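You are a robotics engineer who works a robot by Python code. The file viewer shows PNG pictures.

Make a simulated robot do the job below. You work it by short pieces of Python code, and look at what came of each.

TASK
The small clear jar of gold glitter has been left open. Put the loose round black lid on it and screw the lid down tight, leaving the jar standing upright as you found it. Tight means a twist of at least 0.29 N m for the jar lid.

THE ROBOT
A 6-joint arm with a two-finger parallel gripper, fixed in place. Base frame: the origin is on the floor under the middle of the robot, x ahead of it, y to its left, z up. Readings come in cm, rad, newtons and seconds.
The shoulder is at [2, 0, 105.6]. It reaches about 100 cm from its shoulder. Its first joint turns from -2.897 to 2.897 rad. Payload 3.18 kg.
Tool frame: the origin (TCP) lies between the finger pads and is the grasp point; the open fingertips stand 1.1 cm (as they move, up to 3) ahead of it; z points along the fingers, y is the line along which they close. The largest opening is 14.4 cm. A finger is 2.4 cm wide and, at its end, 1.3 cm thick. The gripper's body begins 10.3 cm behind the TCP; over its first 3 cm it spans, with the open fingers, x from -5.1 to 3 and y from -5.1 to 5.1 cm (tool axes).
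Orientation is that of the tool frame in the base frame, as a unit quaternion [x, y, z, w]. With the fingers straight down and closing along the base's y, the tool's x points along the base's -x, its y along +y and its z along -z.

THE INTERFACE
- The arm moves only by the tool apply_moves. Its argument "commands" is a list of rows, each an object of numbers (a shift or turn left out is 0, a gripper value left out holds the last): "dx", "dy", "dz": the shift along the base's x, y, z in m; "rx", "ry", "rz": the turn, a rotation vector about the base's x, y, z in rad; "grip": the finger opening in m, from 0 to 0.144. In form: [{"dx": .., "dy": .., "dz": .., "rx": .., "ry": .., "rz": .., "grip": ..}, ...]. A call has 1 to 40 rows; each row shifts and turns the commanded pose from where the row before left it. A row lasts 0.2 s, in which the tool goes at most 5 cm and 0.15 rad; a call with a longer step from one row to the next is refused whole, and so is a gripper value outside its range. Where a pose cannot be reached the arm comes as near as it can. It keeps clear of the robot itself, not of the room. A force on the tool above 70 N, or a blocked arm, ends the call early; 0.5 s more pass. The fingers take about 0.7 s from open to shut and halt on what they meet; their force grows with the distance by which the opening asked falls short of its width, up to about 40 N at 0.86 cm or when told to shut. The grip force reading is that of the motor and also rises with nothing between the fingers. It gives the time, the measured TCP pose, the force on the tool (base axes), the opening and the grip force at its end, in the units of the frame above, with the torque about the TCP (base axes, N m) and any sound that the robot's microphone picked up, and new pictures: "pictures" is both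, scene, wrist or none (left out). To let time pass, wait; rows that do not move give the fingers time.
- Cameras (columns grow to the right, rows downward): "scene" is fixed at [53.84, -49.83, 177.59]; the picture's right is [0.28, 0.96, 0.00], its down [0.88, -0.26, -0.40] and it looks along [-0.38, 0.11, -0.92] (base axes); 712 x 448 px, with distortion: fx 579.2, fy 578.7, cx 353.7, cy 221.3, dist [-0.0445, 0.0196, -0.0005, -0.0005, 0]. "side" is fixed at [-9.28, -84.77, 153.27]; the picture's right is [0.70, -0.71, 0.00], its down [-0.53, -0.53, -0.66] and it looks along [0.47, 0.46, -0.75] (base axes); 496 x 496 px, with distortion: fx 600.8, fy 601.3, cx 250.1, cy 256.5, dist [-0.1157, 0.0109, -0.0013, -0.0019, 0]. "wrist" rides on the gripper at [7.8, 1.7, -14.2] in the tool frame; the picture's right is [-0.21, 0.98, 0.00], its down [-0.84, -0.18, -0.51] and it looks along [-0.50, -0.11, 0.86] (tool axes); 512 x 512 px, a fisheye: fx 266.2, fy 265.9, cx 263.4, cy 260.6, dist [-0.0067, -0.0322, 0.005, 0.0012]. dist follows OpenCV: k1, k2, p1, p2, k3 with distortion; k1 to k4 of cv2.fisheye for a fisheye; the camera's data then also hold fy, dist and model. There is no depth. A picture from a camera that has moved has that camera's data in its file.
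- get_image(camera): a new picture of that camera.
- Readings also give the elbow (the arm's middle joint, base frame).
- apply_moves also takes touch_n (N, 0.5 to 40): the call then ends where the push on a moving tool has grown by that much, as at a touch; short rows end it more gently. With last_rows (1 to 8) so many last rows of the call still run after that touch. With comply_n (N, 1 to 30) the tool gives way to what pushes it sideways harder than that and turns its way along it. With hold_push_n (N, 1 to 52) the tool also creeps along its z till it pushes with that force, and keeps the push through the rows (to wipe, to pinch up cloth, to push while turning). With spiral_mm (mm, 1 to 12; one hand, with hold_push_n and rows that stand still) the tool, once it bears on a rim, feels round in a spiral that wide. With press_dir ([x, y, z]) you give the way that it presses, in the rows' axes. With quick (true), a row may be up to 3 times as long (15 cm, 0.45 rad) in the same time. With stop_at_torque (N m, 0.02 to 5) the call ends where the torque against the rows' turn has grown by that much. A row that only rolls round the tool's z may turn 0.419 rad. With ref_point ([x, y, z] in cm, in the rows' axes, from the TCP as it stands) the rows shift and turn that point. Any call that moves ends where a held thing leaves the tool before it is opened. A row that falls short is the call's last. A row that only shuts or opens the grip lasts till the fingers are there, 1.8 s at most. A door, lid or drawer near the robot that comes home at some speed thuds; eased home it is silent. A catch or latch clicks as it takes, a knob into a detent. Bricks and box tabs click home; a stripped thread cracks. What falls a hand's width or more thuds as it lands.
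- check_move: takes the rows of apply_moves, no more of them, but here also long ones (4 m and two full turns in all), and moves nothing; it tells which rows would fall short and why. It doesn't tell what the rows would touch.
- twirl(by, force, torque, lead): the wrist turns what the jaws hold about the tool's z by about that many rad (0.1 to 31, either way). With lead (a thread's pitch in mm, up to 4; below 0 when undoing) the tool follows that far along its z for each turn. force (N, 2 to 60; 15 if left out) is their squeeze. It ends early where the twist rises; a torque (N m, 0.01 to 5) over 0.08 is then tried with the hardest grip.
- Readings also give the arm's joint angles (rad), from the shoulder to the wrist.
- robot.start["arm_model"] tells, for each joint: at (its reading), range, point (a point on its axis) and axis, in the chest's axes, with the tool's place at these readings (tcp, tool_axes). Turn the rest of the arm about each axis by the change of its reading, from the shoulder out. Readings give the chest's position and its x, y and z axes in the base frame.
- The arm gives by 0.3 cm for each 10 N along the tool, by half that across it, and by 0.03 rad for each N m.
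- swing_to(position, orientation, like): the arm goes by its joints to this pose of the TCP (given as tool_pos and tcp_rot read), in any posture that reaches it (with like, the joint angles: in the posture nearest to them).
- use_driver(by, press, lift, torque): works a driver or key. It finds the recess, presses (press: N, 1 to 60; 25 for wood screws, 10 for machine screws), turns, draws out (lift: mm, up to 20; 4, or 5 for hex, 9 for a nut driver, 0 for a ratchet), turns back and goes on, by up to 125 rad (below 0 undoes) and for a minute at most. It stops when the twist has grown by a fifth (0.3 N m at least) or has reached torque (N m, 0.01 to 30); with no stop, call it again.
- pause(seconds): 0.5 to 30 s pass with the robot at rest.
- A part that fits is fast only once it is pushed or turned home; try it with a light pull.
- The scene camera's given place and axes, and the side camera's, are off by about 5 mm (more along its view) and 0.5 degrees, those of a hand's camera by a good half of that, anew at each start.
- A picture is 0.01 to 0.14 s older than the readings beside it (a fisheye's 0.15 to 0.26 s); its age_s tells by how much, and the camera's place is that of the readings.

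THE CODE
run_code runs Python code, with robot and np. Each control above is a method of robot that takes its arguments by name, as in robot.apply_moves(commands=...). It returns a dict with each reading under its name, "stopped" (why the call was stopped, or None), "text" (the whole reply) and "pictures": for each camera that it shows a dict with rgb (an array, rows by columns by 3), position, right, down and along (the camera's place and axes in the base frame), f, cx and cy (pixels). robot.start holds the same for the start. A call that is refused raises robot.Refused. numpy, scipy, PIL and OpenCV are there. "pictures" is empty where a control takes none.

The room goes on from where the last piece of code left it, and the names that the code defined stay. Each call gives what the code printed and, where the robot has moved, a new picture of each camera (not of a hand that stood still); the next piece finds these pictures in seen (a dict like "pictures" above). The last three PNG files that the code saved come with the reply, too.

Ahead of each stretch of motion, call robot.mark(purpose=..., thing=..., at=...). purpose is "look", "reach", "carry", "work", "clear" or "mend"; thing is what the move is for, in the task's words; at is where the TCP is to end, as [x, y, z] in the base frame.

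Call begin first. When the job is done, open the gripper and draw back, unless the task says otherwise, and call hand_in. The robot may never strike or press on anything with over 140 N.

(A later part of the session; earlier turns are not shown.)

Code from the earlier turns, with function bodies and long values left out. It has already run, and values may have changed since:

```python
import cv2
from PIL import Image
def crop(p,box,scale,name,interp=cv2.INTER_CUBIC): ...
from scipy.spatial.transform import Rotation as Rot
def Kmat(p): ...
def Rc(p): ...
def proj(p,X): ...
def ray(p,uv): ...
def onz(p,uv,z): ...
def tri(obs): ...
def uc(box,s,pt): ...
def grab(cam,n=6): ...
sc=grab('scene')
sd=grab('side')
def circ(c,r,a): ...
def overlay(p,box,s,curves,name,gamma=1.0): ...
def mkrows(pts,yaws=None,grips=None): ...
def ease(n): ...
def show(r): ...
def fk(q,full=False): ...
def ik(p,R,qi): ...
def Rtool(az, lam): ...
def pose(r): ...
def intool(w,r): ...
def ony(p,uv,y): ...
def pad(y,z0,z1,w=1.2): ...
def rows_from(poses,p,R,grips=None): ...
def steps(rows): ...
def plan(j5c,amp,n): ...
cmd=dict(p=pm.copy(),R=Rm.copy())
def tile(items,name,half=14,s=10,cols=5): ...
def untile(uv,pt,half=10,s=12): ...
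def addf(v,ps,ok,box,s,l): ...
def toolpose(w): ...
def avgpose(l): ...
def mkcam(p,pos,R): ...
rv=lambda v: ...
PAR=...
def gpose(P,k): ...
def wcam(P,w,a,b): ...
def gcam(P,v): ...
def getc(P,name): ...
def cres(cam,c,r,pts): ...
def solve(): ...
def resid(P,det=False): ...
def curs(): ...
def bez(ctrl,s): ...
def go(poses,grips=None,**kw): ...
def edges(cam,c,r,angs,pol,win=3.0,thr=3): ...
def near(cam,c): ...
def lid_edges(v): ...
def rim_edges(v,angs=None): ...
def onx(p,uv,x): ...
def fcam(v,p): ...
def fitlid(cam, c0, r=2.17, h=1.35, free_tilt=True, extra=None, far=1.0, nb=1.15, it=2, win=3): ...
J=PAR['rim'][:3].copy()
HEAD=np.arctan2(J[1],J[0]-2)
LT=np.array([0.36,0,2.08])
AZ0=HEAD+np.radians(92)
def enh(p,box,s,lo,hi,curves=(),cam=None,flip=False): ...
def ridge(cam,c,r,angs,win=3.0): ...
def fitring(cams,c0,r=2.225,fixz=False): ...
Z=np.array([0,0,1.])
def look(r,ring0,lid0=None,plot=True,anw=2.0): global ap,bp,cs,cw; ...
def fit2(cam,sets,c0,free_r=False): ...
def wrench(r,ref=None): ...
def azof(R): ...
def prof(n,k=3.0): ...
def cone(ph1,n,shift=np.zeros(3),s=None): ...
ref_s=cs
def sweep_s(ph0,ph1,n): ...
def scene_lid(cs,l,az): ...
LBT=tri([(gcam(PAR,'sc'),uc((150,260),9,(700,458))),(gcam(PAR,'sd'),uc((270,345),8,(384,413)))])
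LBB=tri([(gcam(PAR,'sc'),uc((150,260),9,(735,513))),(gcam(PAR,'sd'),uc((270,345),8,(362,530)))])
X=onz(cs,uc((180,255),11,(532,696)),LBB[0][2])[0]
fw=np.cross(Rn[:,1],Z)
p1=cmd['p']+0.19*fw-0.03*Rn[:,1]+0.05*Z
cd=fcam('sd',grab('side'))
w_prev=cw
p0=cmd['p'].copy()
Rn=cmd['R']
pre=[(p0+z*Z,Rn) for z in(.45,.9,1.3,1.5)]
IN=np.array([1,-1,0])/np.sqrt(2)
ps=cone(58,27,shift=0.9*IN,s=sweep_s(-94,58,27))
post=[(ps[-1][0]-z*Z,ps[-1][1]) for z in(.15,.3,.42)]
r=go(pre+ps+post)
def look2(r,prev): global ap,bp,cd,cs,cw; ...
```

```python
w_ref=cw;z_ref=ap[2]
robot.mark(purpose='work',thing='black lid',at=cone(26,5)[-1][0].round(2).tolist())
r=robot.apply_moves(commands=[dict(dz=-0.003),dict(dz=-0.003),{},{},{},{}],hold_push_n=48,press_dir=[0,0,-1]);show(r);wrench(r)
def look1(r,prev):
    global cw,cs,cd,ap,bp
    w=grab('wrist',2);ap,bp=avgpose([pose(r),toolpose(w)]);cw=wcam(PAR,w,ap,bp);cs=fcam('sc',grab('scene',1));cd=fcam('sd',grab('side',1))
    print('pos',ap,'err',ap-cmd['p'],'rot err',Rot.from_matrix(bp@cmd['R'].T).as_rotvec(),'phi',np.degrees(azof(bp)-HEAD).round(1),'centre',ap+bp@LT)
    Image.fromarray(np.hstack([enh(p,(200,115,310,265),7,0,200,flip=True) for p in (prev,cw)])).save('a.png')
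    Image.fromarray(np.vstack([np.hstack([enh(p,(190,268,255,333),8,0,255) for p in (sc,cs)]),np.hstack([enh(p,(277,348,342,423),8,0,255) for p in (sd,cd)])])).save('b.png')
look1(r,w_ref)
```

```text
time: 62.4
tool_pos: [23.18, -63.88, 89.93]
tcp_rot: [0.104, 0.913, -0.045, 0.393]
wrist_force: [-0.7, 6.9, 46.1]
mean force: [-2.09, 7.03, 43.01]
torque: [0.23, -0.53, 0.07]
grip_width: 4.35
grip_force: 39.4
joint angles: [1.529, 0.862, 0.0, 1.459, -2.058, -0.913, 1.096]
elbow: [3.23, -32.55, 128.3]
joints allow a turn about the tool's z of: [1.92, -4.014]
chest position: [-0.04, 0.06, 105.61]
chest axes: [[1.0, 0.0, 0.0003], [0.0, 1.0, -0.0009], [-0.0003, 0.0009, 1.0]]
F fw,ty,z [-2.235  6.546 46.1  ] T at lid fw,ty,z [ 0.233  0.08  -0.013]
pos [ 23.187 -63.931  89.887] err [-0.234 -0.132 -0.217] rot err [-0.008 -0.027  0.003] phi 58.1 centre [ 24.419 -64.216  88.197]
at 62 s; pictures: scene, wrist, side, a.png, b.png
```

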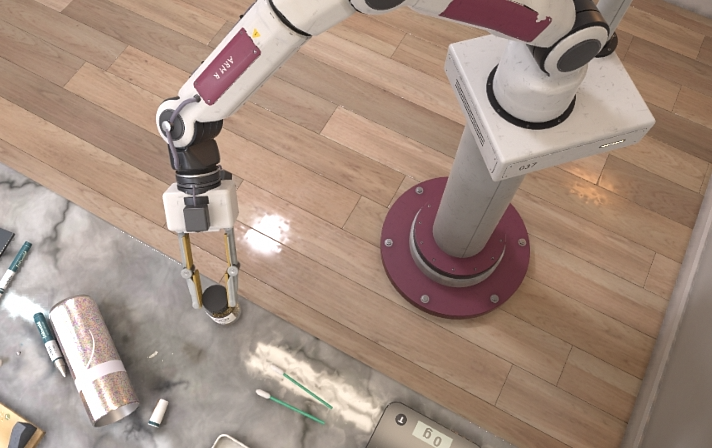

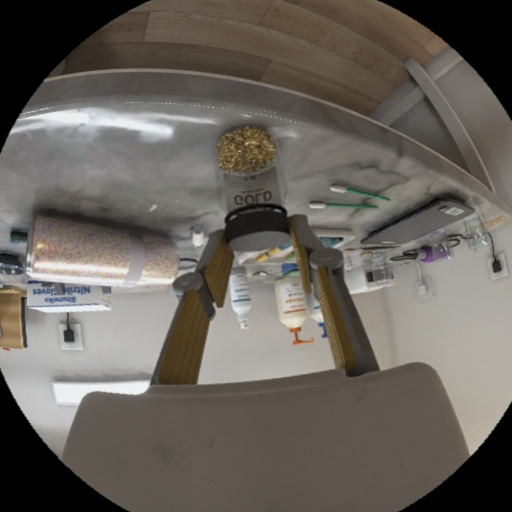

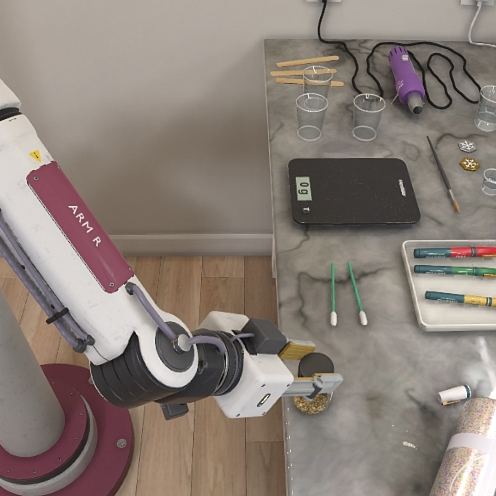

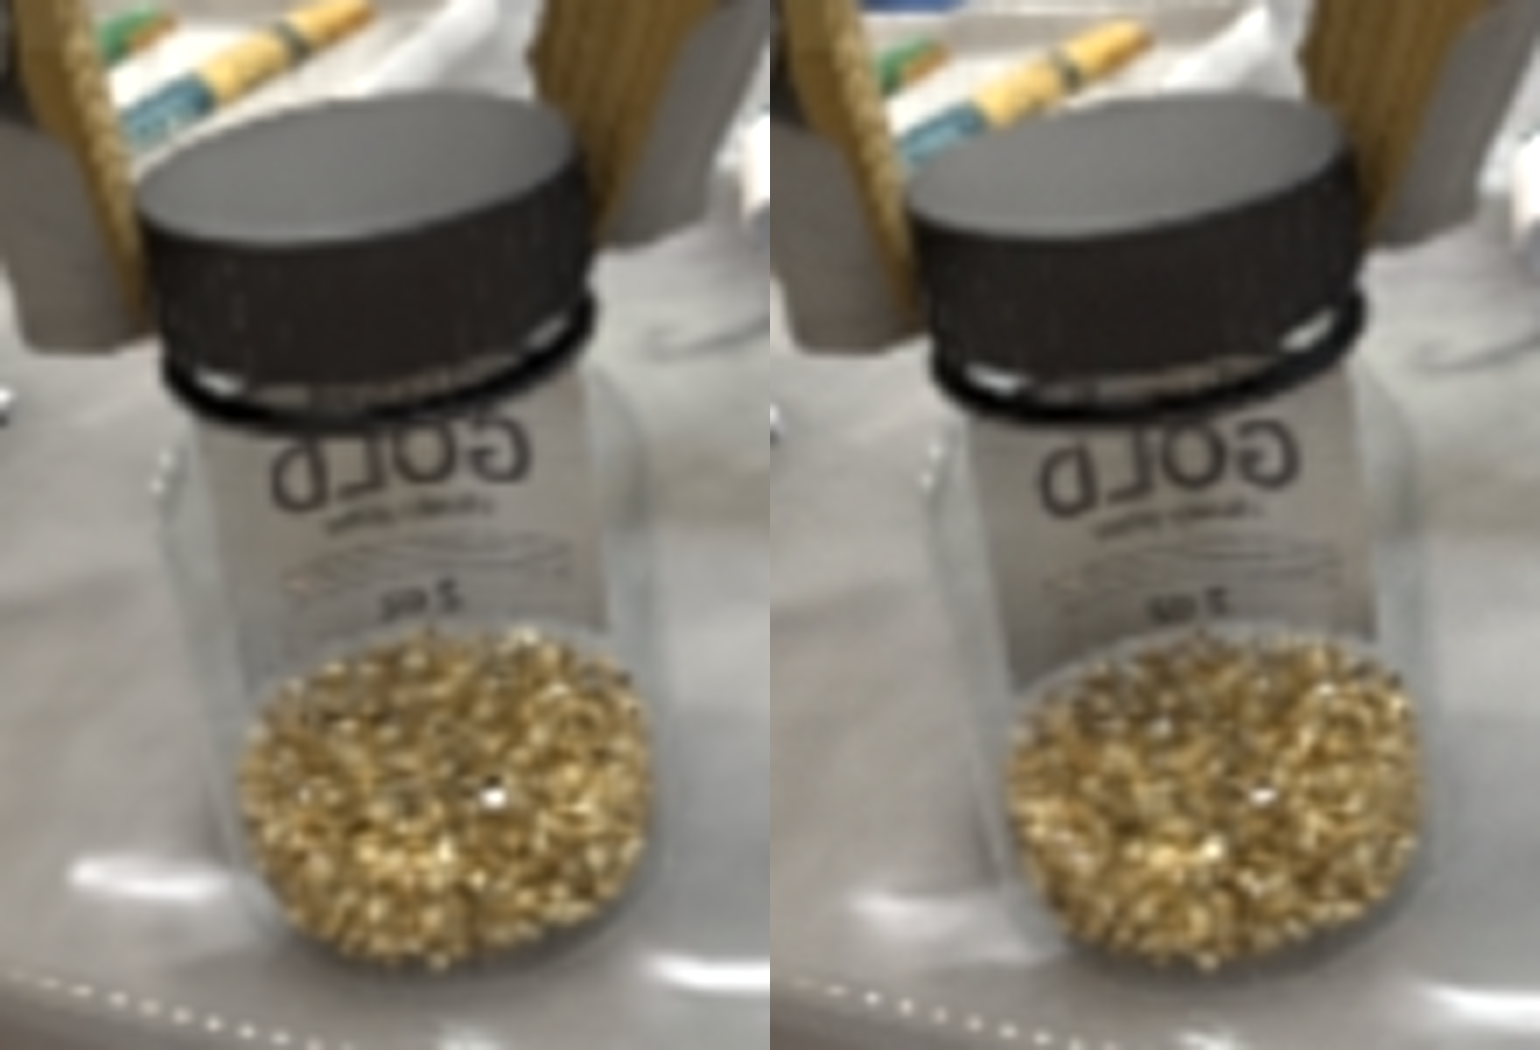

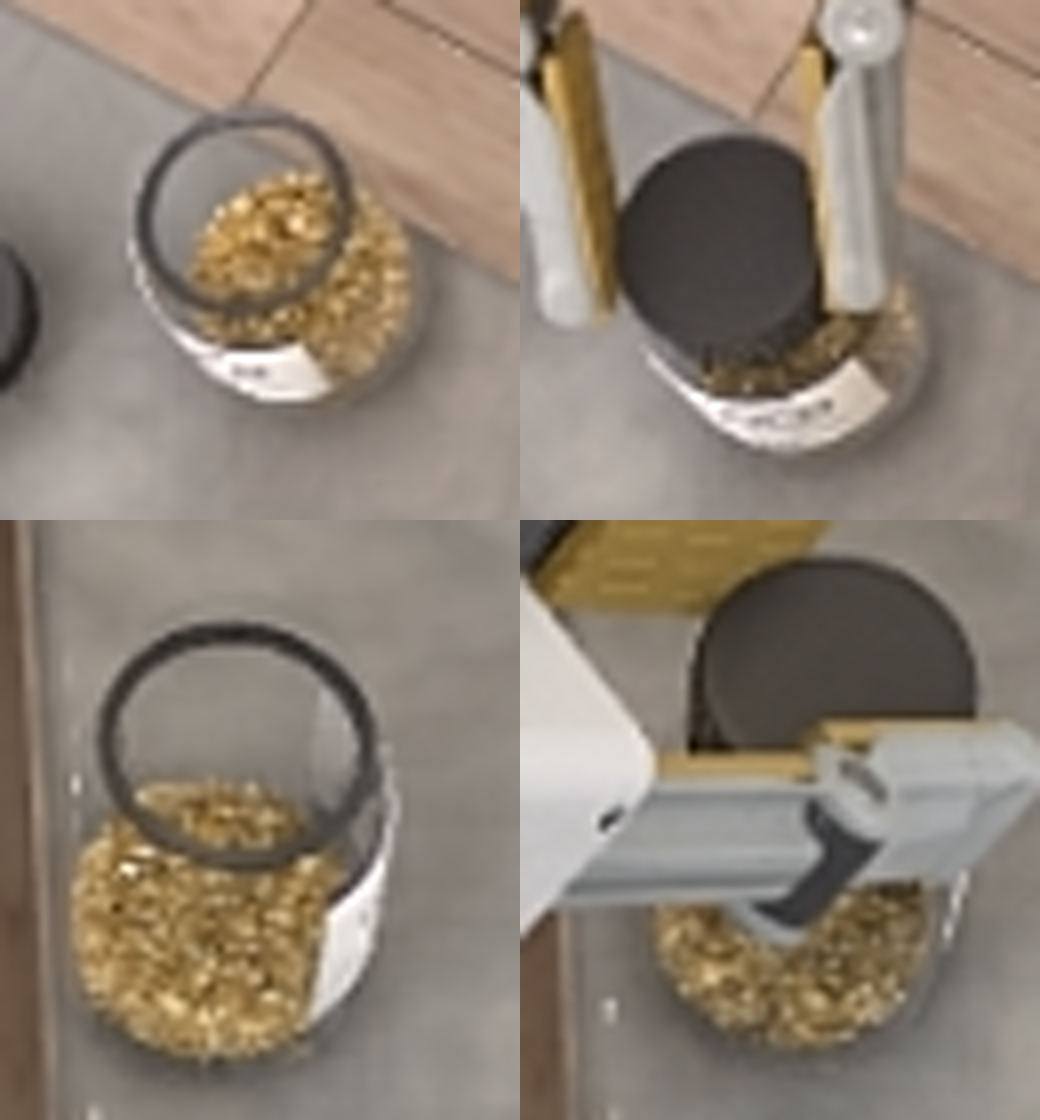

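```python
w_ref=cw
cmd['p'][2]=ap[2]
ps=cone(42,11);sh=np.array([-0.015,0.09,0])
ps=[(p+sh*min(1,(i+1)/2),R) for i,(p,R) in enumerate(ps)]
r=go(ps,hold_push_n=50,press_dir=[0,0,-1],stop_at_torque=0.34);show(r);wrench(r)
look1(r,w_ref)
```

```text
time: 66.2
tool_pos: [23.5, -63.57, 89.47]
tcp_rot: [0.227, 0.888, -0.101, 0.387]
wrist_force: [-0.7, 2.5, 46.8]
torque: [-0.3, -0.55, 0.21]
grip_width: 4.35
grip_force: 37.9
joint angles: [1.489, 0.773, 0.0, 1.688, -1.752, -0.668, 0.998]
elbow: [4.32, -29.91, 131.06]
joints allow a turn about the tool's z of: [1.92, -4.014]
chest position: [-0.04, 0.05, 105.61]
chest axes: [[1.0, 0.0, 0.0003], [0.0, 1.0, -0.0008], [-0.0003, 0.0008, 1.0]]
F fw,ty,z [-1.817  1.682 46.8  ] T at lid fw,ty,z [-0.026 -0.059  0.186]
pos [ 23.45  -63.717  89.392] err [-0.078 -0.324 -0.495] rot err [-0.023 -0.031  0.008] phi 42.2 centre [ 24.57  -64.34   87.715]
at 66 s; pictures: scene, wrist, side, a.png, b.png
```

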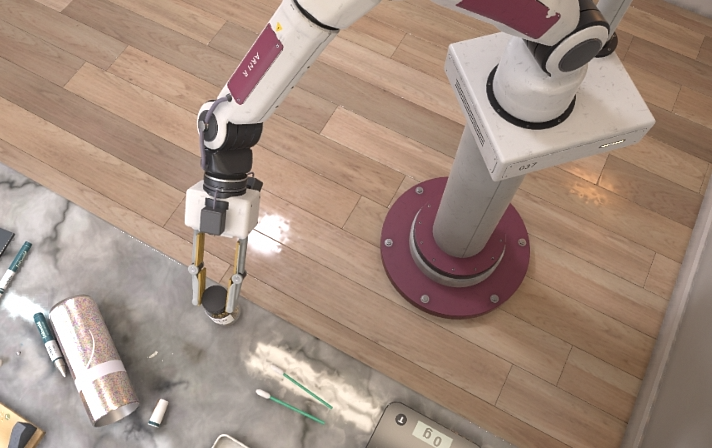

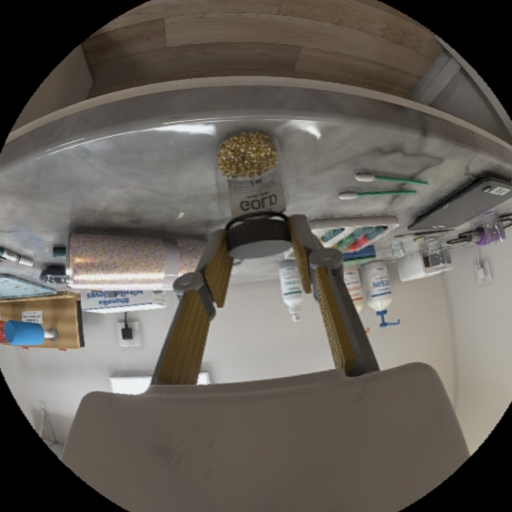

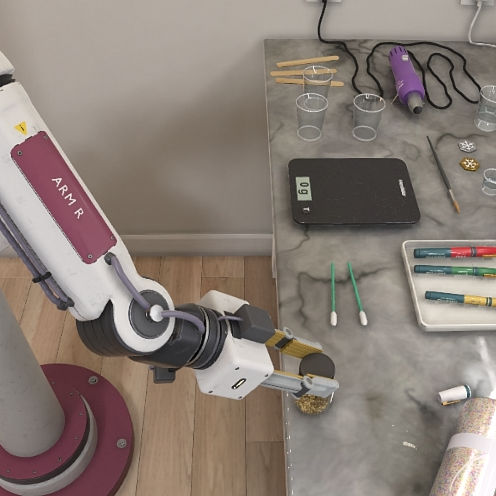

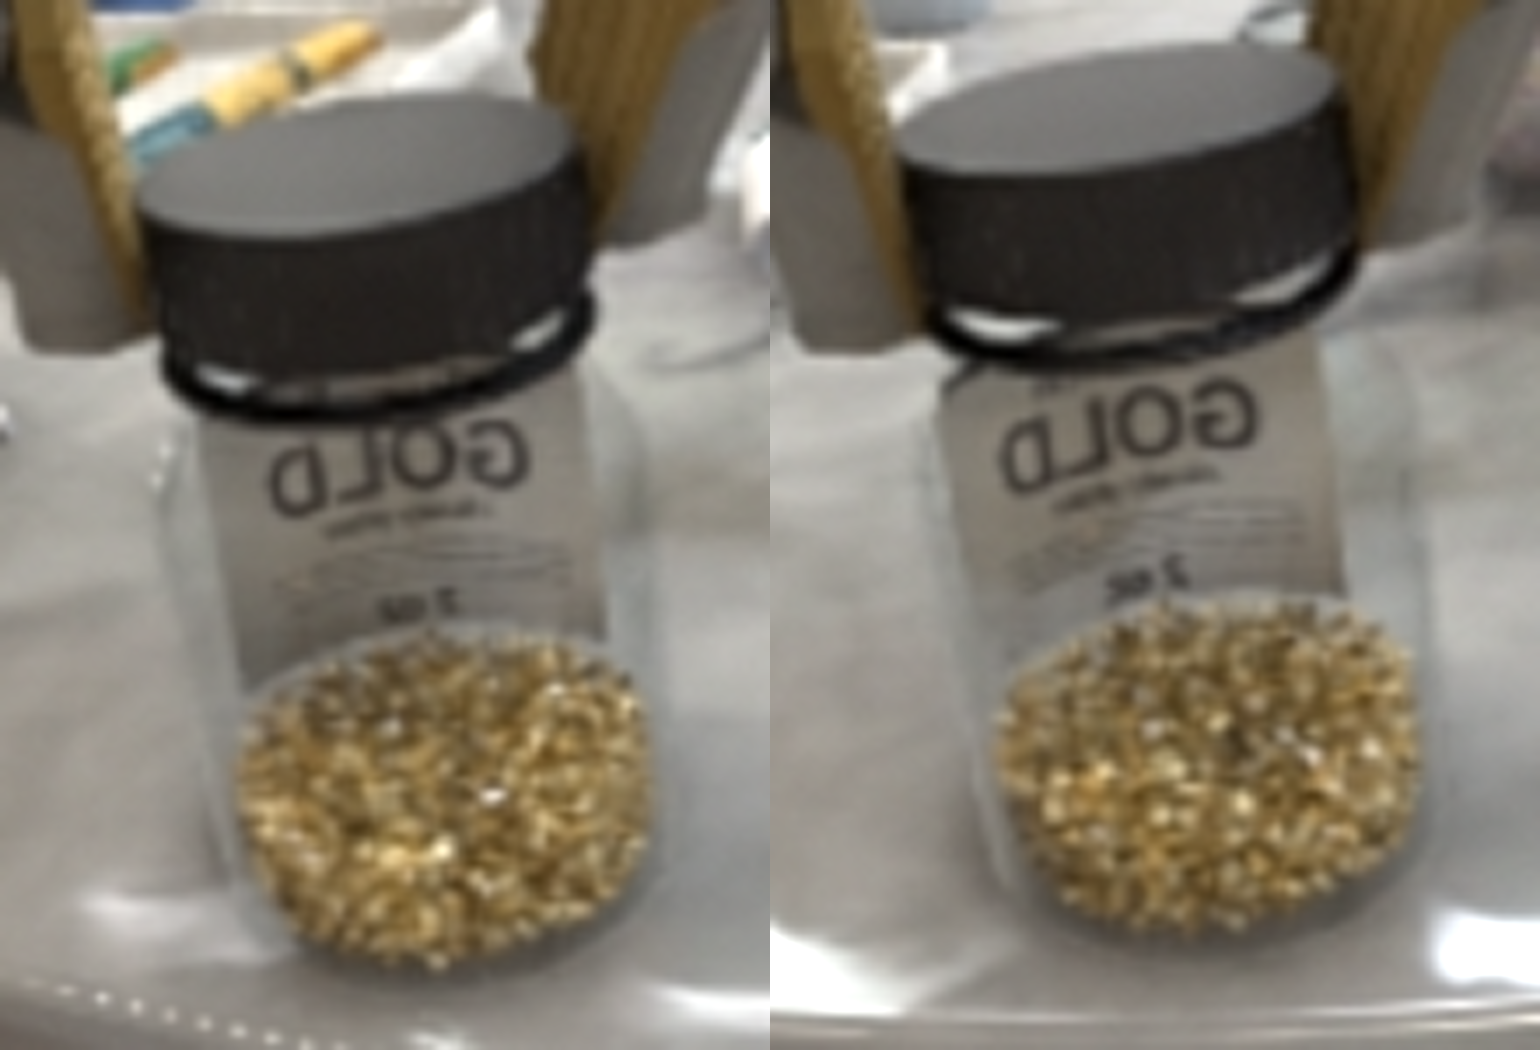

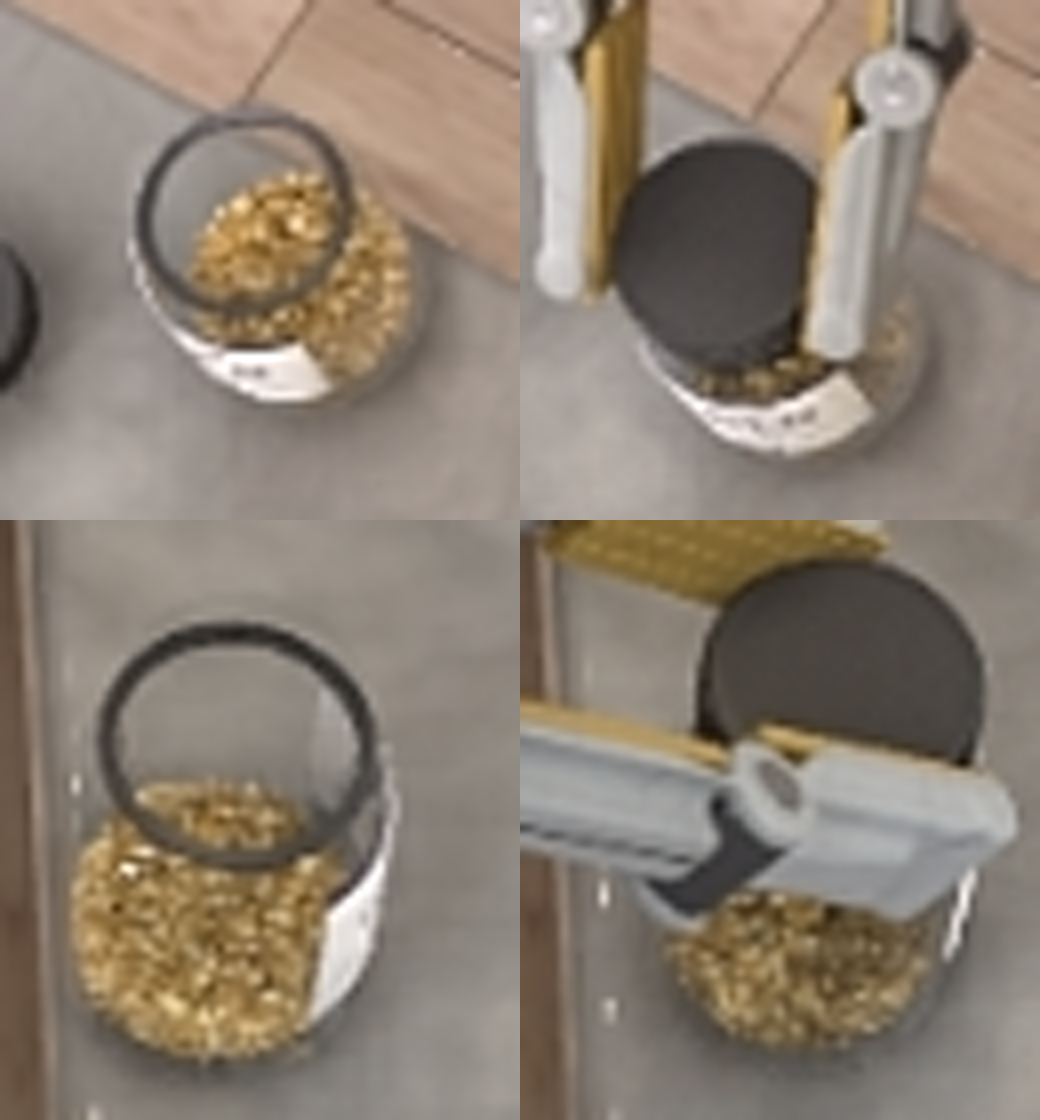

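```python
w_ref=cw
cmd['p'][2]=ap[2]
p0=cmd['p'].copy();cmd['p']=p0+0.1*Z;ps=cone(35,6);cmd['p']=p0
r=go(ps,stop_at_torque=0.22);show(r);wrench(r)
look1(r,w_ref)
```

```text
time: 68.0
tool_pos: [23.7, -63.55, 89.32]
tcp_rot: [0.28, 0.872, -0.128, 0.381]
wrist_force: [-0.5, 2.4, 43.9]
torque: [-0.23, -0.48, 0.18]
grip_width: 4.35
grip_force: 37.9
joint angles: [1.459, 0.738, 0.0, 1.768, -1.574, -0.572, 0.927]
elbow: [5.45, -29.35, 132.4]
joints allow a turn about the tool's z of: [2.094, -3.84]
chest position: [-0.04, 0.04, 105.61]
chest axes: [[1.0, 0.0, 0.0003], [0.0, 1.0, -0.0008], [-0.0003, 0.0008, 1.0]]
F fw,ty,z [-1.811  1.219 43.9  ] T at lid fw,ty,z [0.074 0.009 0.159]
pos [ 23.631 -63.6    89.333] err [ 0.023 -0.332 -0.159] rot err [-0.033 -0.028  0.008] phi 34.9 centre [ 24.666 -64.365  87.66 ]
at 68 s; pictures: scene, wrist, side, a.png, b.png
```

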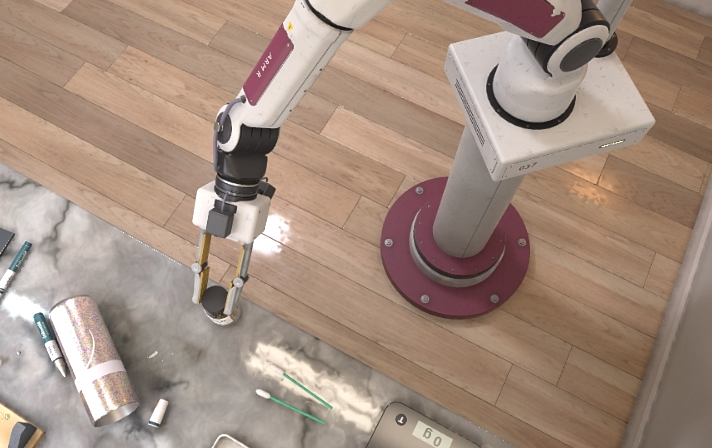

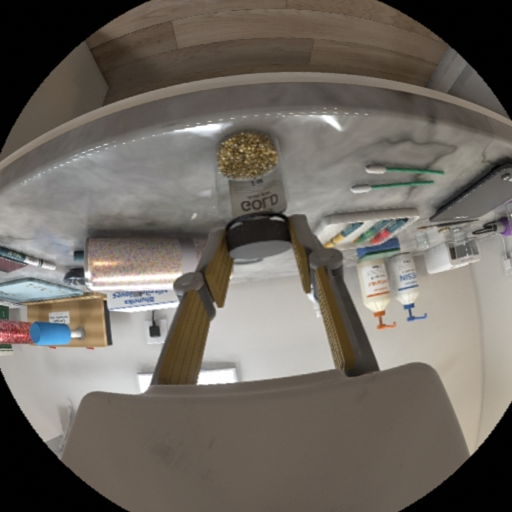

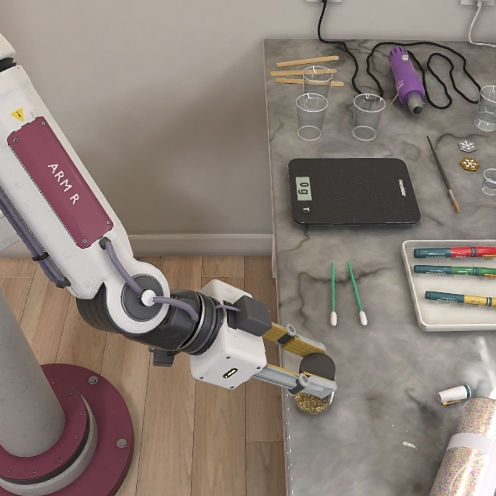

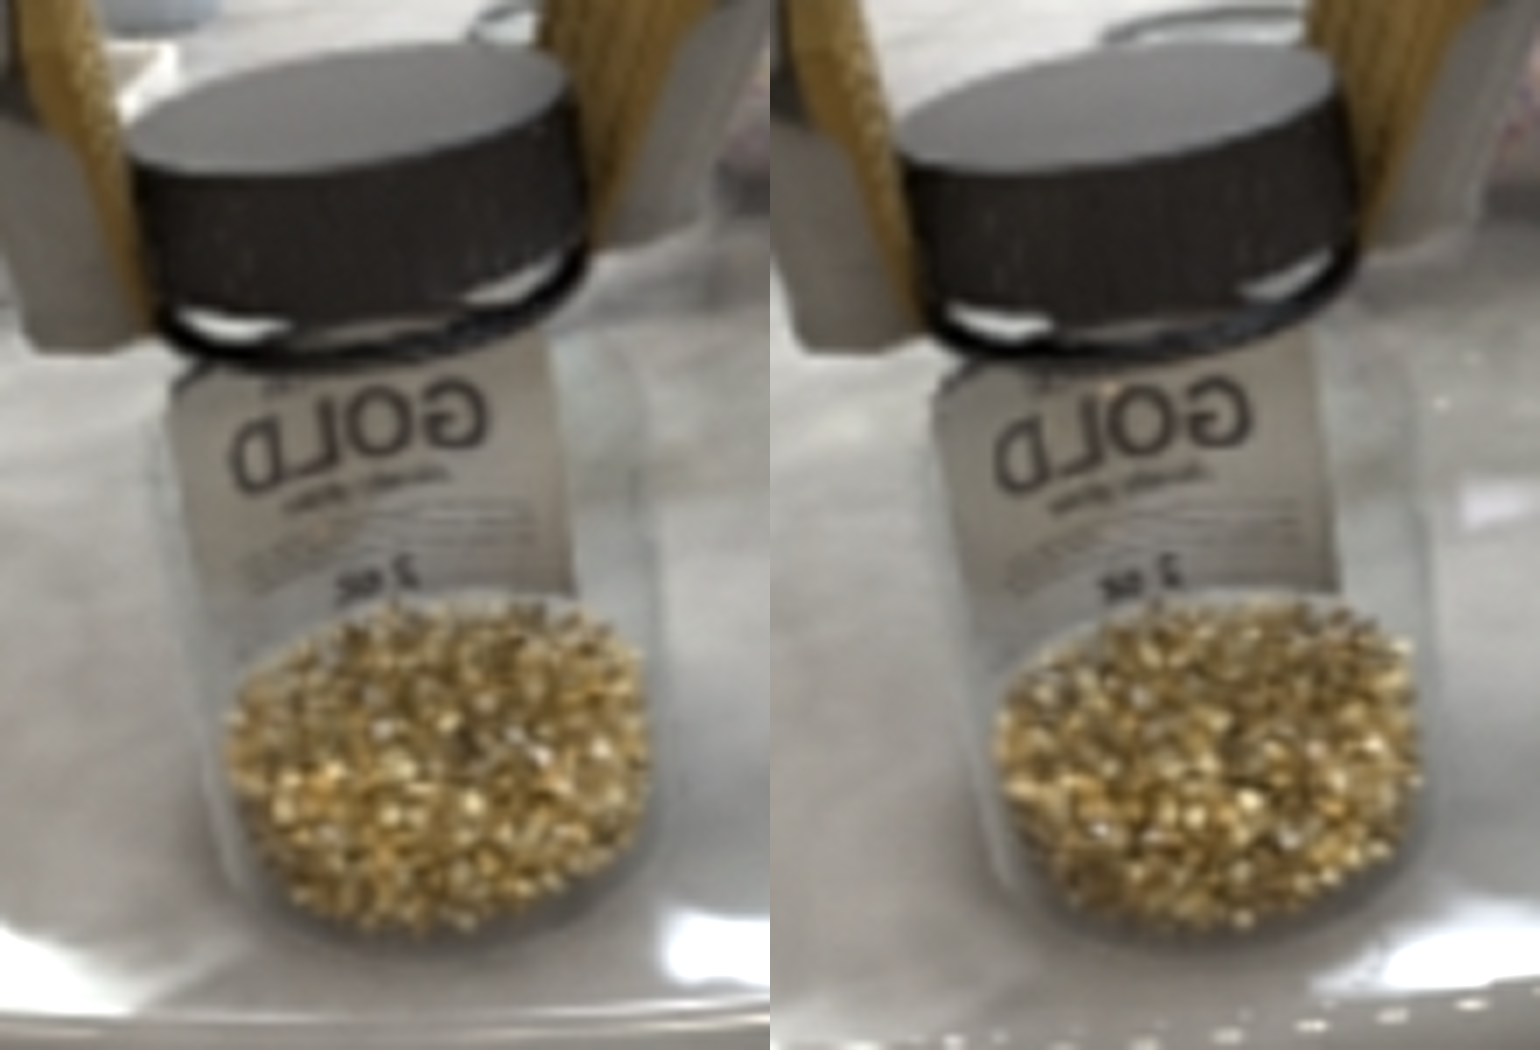

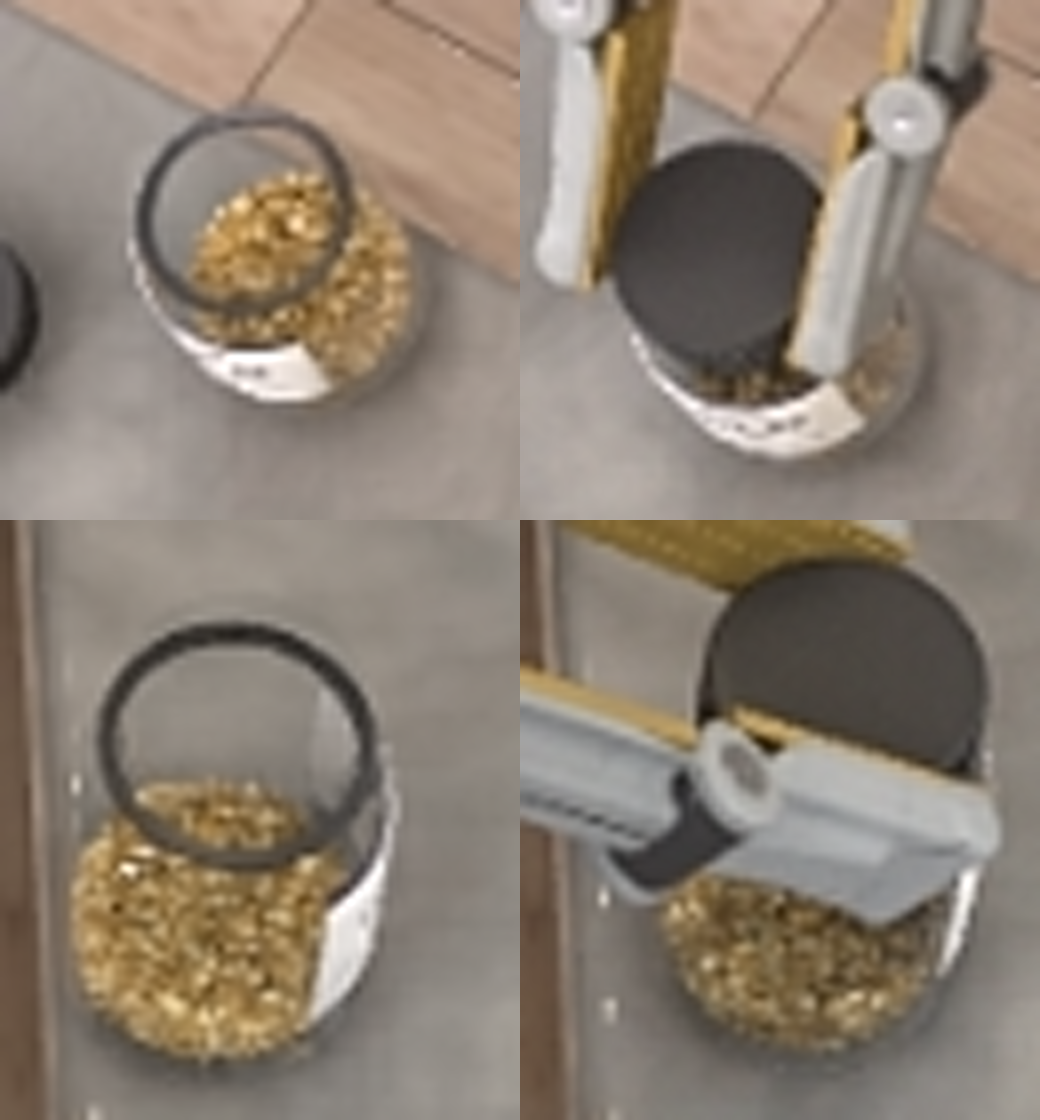

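```python
def rect(cam,az,el,fov=70,W=1400,Hh=800,gamma=.8):
    f=W/2/np.tan(np.radians(fov/2));a,e=np.radians(az),np.radians(el)
    d=np.array([np.cos(a)*np.cos(e),np.sin(a)*np.cos(e),np.sin(e)]);rt=np.array([np.sin(a),-np.cos(a),0]);dn=np.cross(d,rt)
    u,v=np.meshgrid(np.arange(W)-W/2,np.arange(Hh)-Hh/2)
    X=np.array(cam['position'])+100*(d+u.reshape(-1,1)/f*rt+v.reshape(-1,1)/f*dn);uv=proj(cam,X).astype(np.float32).reshape(Hh,W,2)
    im=cv2.remap(cam['rgb'],uv[...,0],uv[...,1],cv2.INTER_CUBIC);return (255*(im/255.)**gamma).astype(np.uint8)
c2=gcam(PAR,'w2')
Image.fromarray(rect(c2,-88,-17,60)).save('a.png');Image.fromarray(rect(c2,-42,-17,60)).save('b.png');Image.fromarray(rect(c2,0,-17,60)).save('c.png')
```

```text
at 68 s; pictures: a.png, b.png, c.png
```

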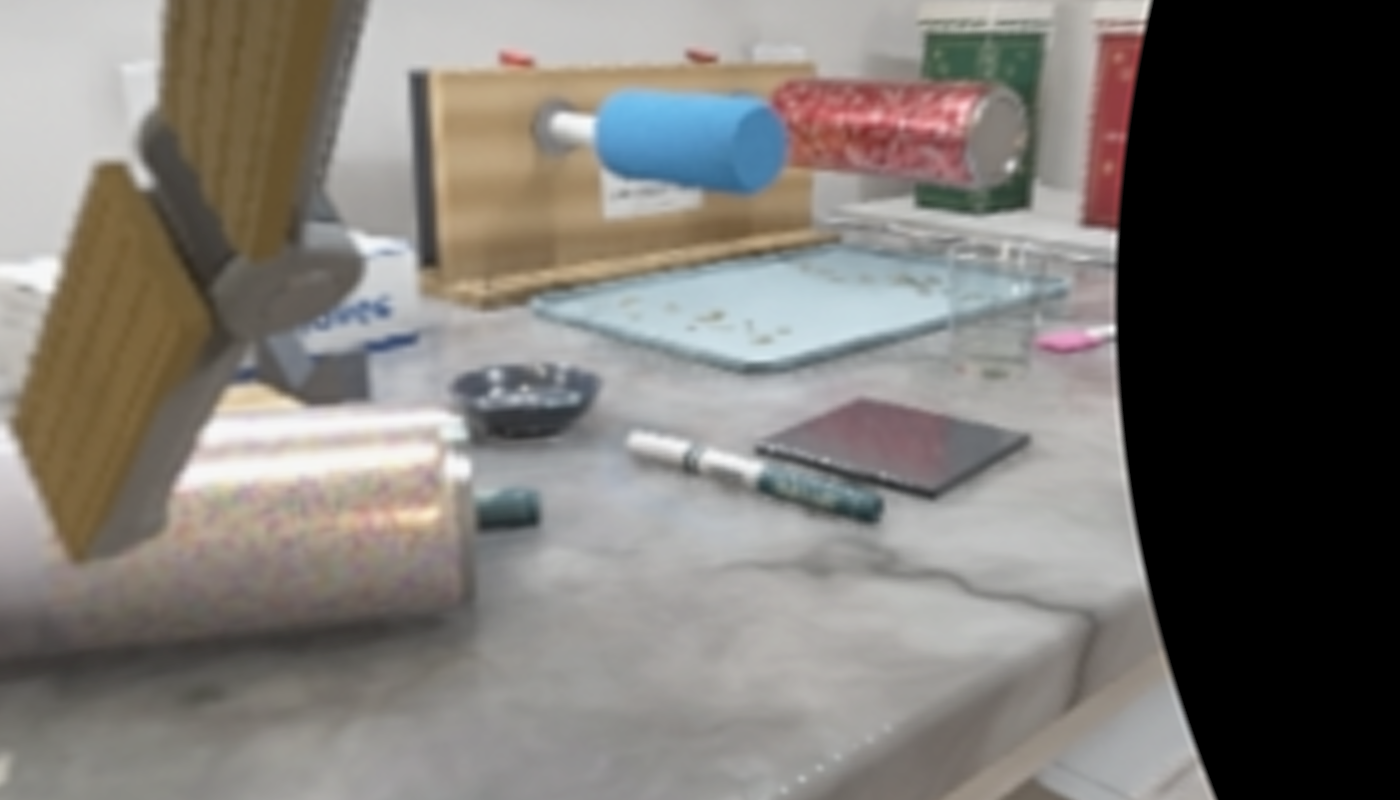

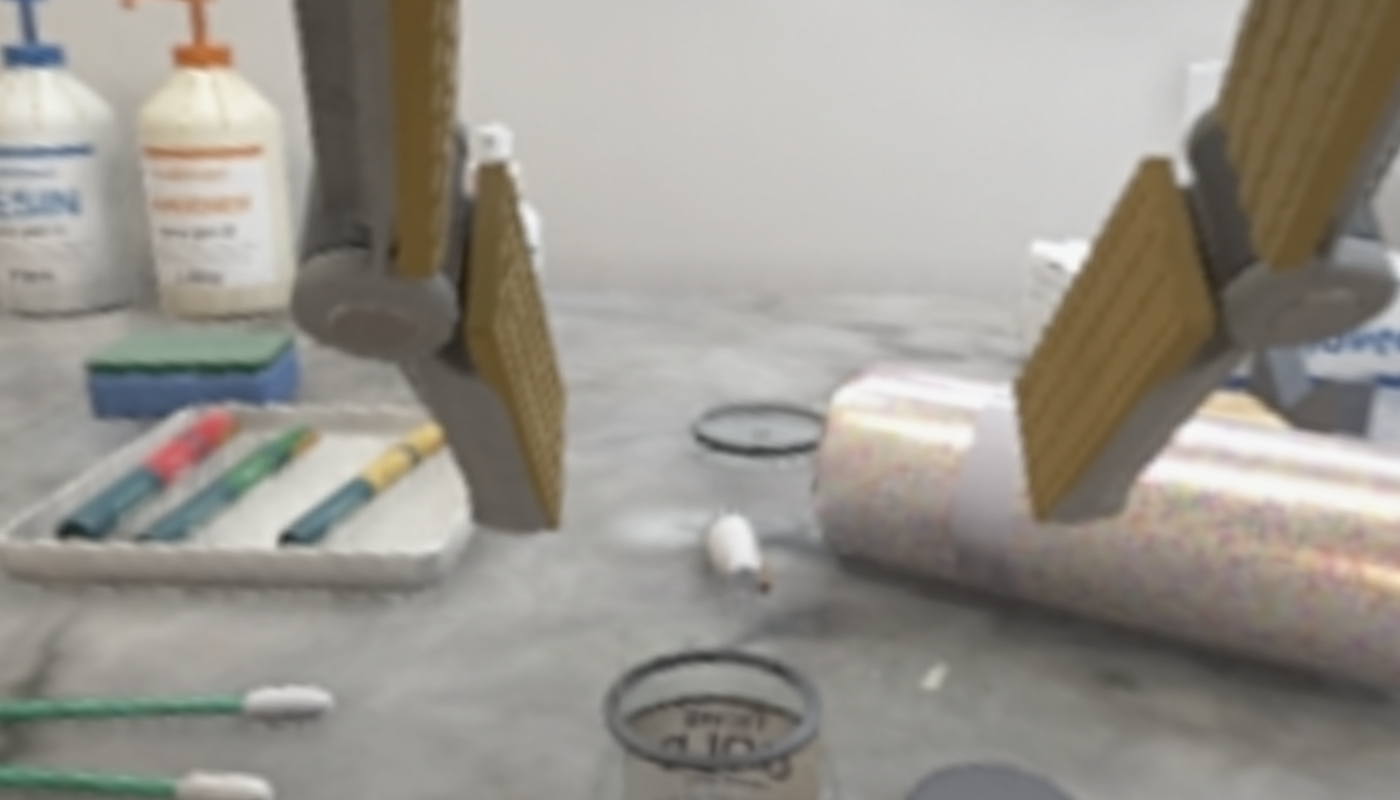

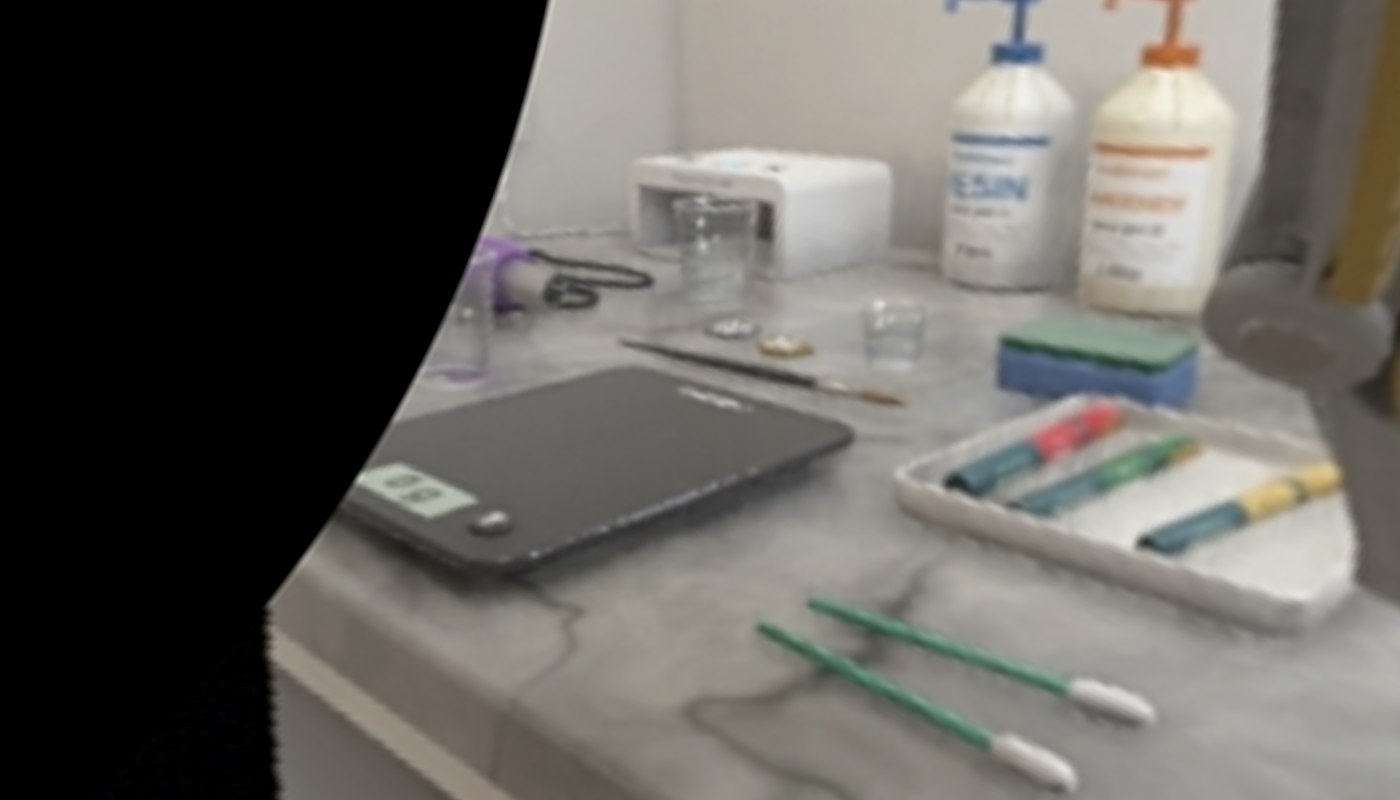

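```python
for i in range(4):
    q_=robot.pause(seconds=0.5);print(q_['time'],q_['wrist_force'],q_.get('mean force'),q_['torque']);wrench(q_)
print(q_['text'])
SD=gcam(PAR,'sd');SC=gcam(PAR,'sc');ZT=79.87
for n_,uv,z in[('table corner',(264,39.5),ZT),('far edge',(420,40.5),ZT),('stick1a',(277,65),ZT),('stick1b',(338,58),ZT),('cord',(322,41),ZT),('cup1 base',(309,133),ZT),('cup2 base',(316,104),ZT),('scale c',(354,191),82),('scale nl',(292,224),82),('tray nl',(420,330),81.5)]:
    X=onz(SD,uv,z)[0];print(n_,X,np.hypot(X[0]-2,X[1]).round(1),'along',((X[0]+X[1])/2**.5).round(1),'across',((X[0]-X[1])/2**.5).round(1))
for n_,uv,z in[('baseboard foot',(100,256.5),0),('baseboard foot',(250,256),0)]:
    X=onz(SD,uv,z)[0];print(n_,X,'along',((X[0]+X[1])/2**.5).round(1))
print('tile corner',onz(SC,(14.5,233),ZT+.3))
print('mat',onz(c2,(60,268),ZT),'sponge',onz(c2,(385,228),ZT))
overlay(SD,(220,0,400,150),7,[],'a.png')
```

```text
68.5 [0.1, 1.7, 44.1] [0.16, 1.73, 44.23] [-0.26, -0.51, 0.07]
F fw,ty,z [-0.915  1.001 44.1  ] T at lid fw,ty,z [ 0.071 -0.014  0.052]
69.0 [-0.3, 1.8, 43.9] [-0.22, 1.75, 44.27] [-0.32, -0.55, 0.04]
F fw,ty,z [-1.3    0.856 43.9  ] T at lid fw,ty,z [ 0.05  -0.092  0.024]
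69.5 [0.4, 2.4, 43.3] [0.02, 1.47, 43.52] [-0.25, -0.54, 0.02]
F fw,ty,z [-1.086  1.759 43.3  ] T at lid fw,ty,z [ 0.085 -0.046 -0.008]
70.0 [-0.3, 2.0, 44.0] [0.25, 1.67, 43.92] [-0.25, -0.52, 0.03]
F fw,ty,z [-1.417  1.017 44.   ] T at lid fw,ty,z [ 0.086 -0.027  0.012]
time: 70.0
tool_pos: [23.7, -63.57, 89.32]
tcp_rot: [0.281, 0.872, -0.128, 0.38]
wrist_force: [-0.3, 2.0, 44.0]
mean force: [0.25, 1.67, 43.92]
torque: [-0.25, -0.52, 0.03]
grip_width: 4.35
grip_force: 37.6
joint angles: [1.457, 0.737, 0.0, 1.772, -1.566, -0.569, 0.923]
elbow: [5.45, -29.35, 132.4]
chest position: [-0.04, 0.04, 105.61]
chest axes: [[1.0, 0.0, 0.0003], [0.0, 1.0, -0.0008], [-0.0003, 0.0008, 1.0]]
table corner [88.941  5.18  79.87 ] 87.1 along 66.6 across 59.2
far edge [116.342 -21.429  79.87 ] 116.3 along 67.1 across 97.4
stick1a [82.634 -4.828 79.87 ] 80.8 along 55.0 across 61.8
stick1b [ 95.036 -12.643  79.87 ] 93.9 along 58.3 across 76.1
cord [98.424 -5.053 79.87 ] 96.6 along 66.0 across 73.2
cup1 base [ 68.545 -26.339  79.87 ] 71.6 along 29.8 across 67.1
cup2 base [ 77.162 -20.931  79.87 ] 78.0 along 39.8 across 69.4
scale c [ 59.378 -44.274  82.   ] 72.5 along 10.7 across 73.3
scale nl [ 45.761 -41.903  82.   ] 60.6 along 2.7 across 62.0
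tray nl [ 43.338 -68.949  81.5  ] 80.4 along -18.1 across 79.4
baseboard foot [51.538 43.796  0.   ] along 67.4
baseboard foot [87.415  7.796  0.   ] along 67.3
tile corner [[ -0.568 -98.955  80.17 ]]
mat [[   4.427 -124.442   79.87 ]] sponge [[ 73.92  -70.997  79.87 ]]
at 70 s; pictures: scene, wrist, side, a.png
```

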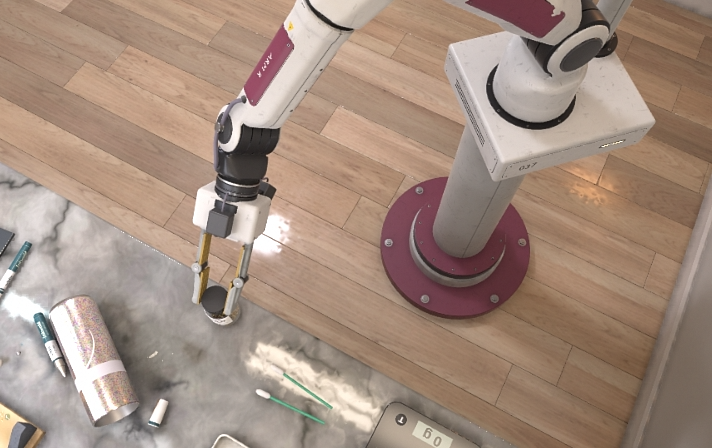

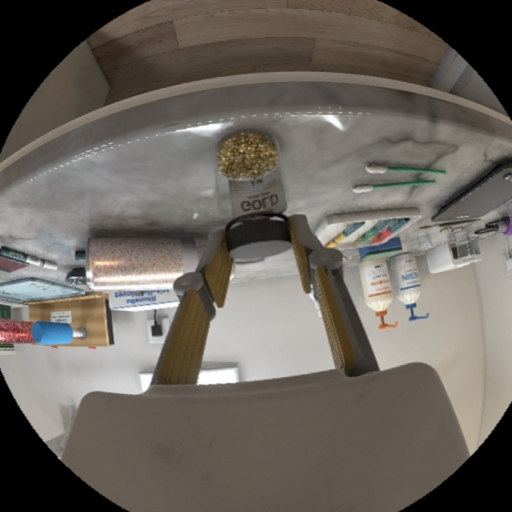

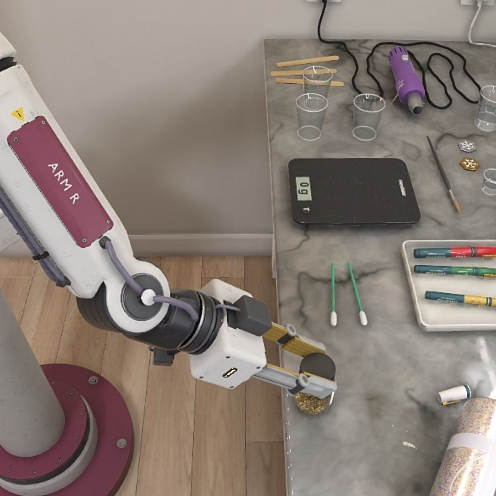

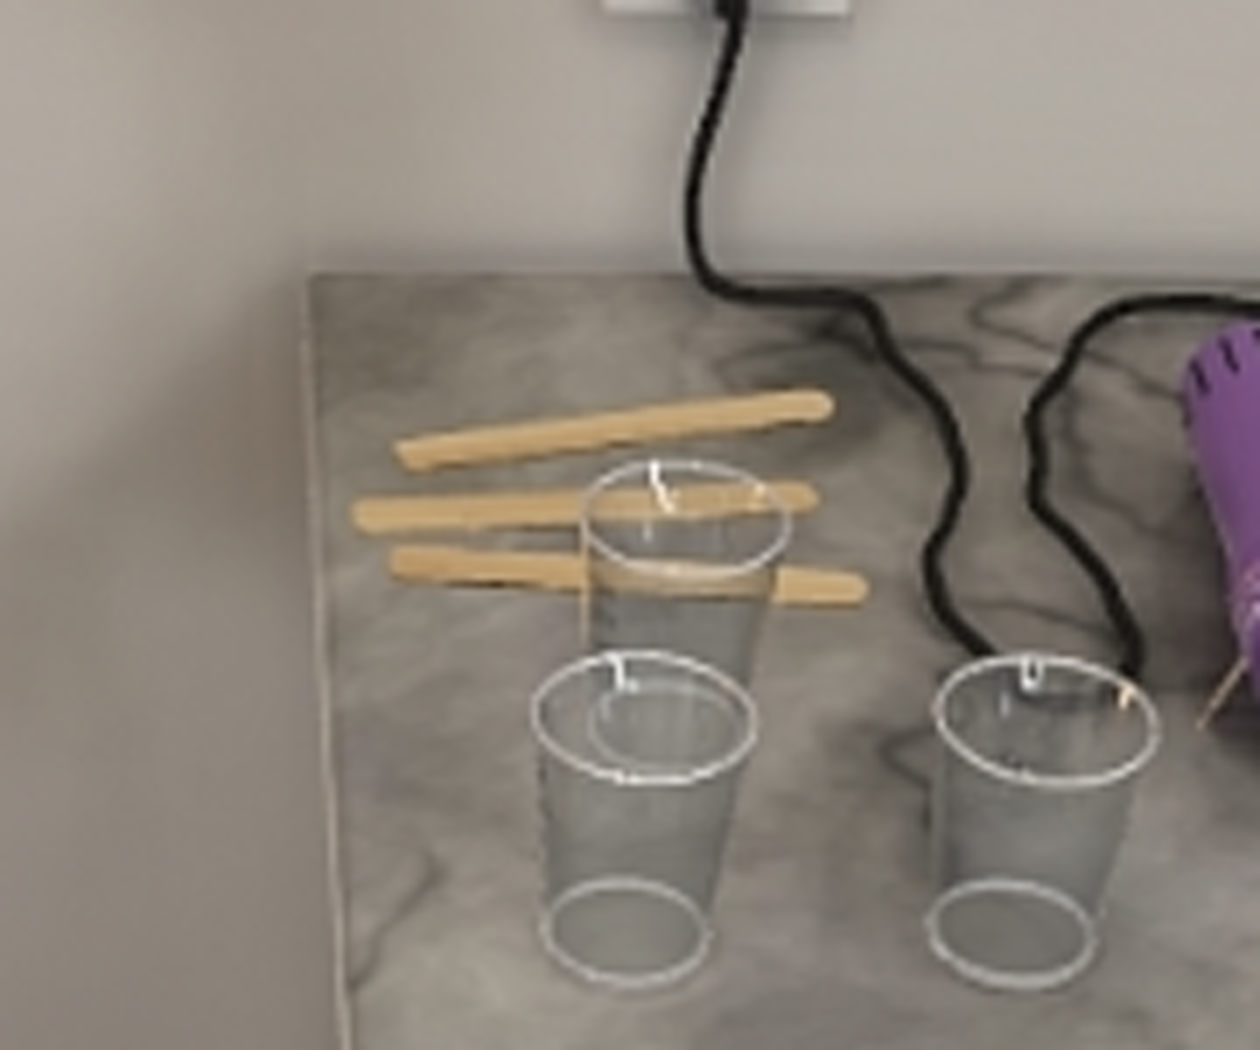

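```python
w_ref=wcam(PAR,grab('wrist',3),ap,bp)
ps=cone(29,6,s=np.arange(1,7)/6)
pb=dict(p=cmd['p'].copy(),R=cmd['R'].copy())
r=go(ps,stop_at_torque=0.29);show(r);wrench(r)
look1(r,w_ref)
```

```text
time: 71.2
tool_pos: [23.64, -63.63, 89.42]
tcp_rot: [0.294, 0.867, -0.132, 0.38]
wrist_force: [-1.0, -0.3, 1.9]
torque: [0.0, 0.03, 0.0]
grip_width: 4.35
grip_force: 37.6
joint angles: [1.452, 0.73, 0.0, 1.785, -1.525, -0.55, 0.911]
elbow: [5.46, -28.96, 132.65]
joints allow a turn about the tool's z of: [2.094, -3.84]
chest position: [0.01, 0.02, 105.52]
chest axes: [[1.0, 0.0, 0.0], [0.0, 1.0, 0.0], [0.0, 0.0, 1.0]]
stopped in row 4: the torque grew by the amount asked; the commanded pose is now the measured one
F fw,ty,z [-0.609 -0.858  1.9  ] T at lid fw,ty,z [-0.004  0.038  0.011]
pos [ 23.615 -63.693  89.32 ] err [-0.074 -0.524 -0.172] rot err [-0.032 -0.028  0.079] phi 33.2 centre [ 24.629 -64.488  87.647]
at 71 s; pictures: scene, wrist, side, a.png, b.png
```

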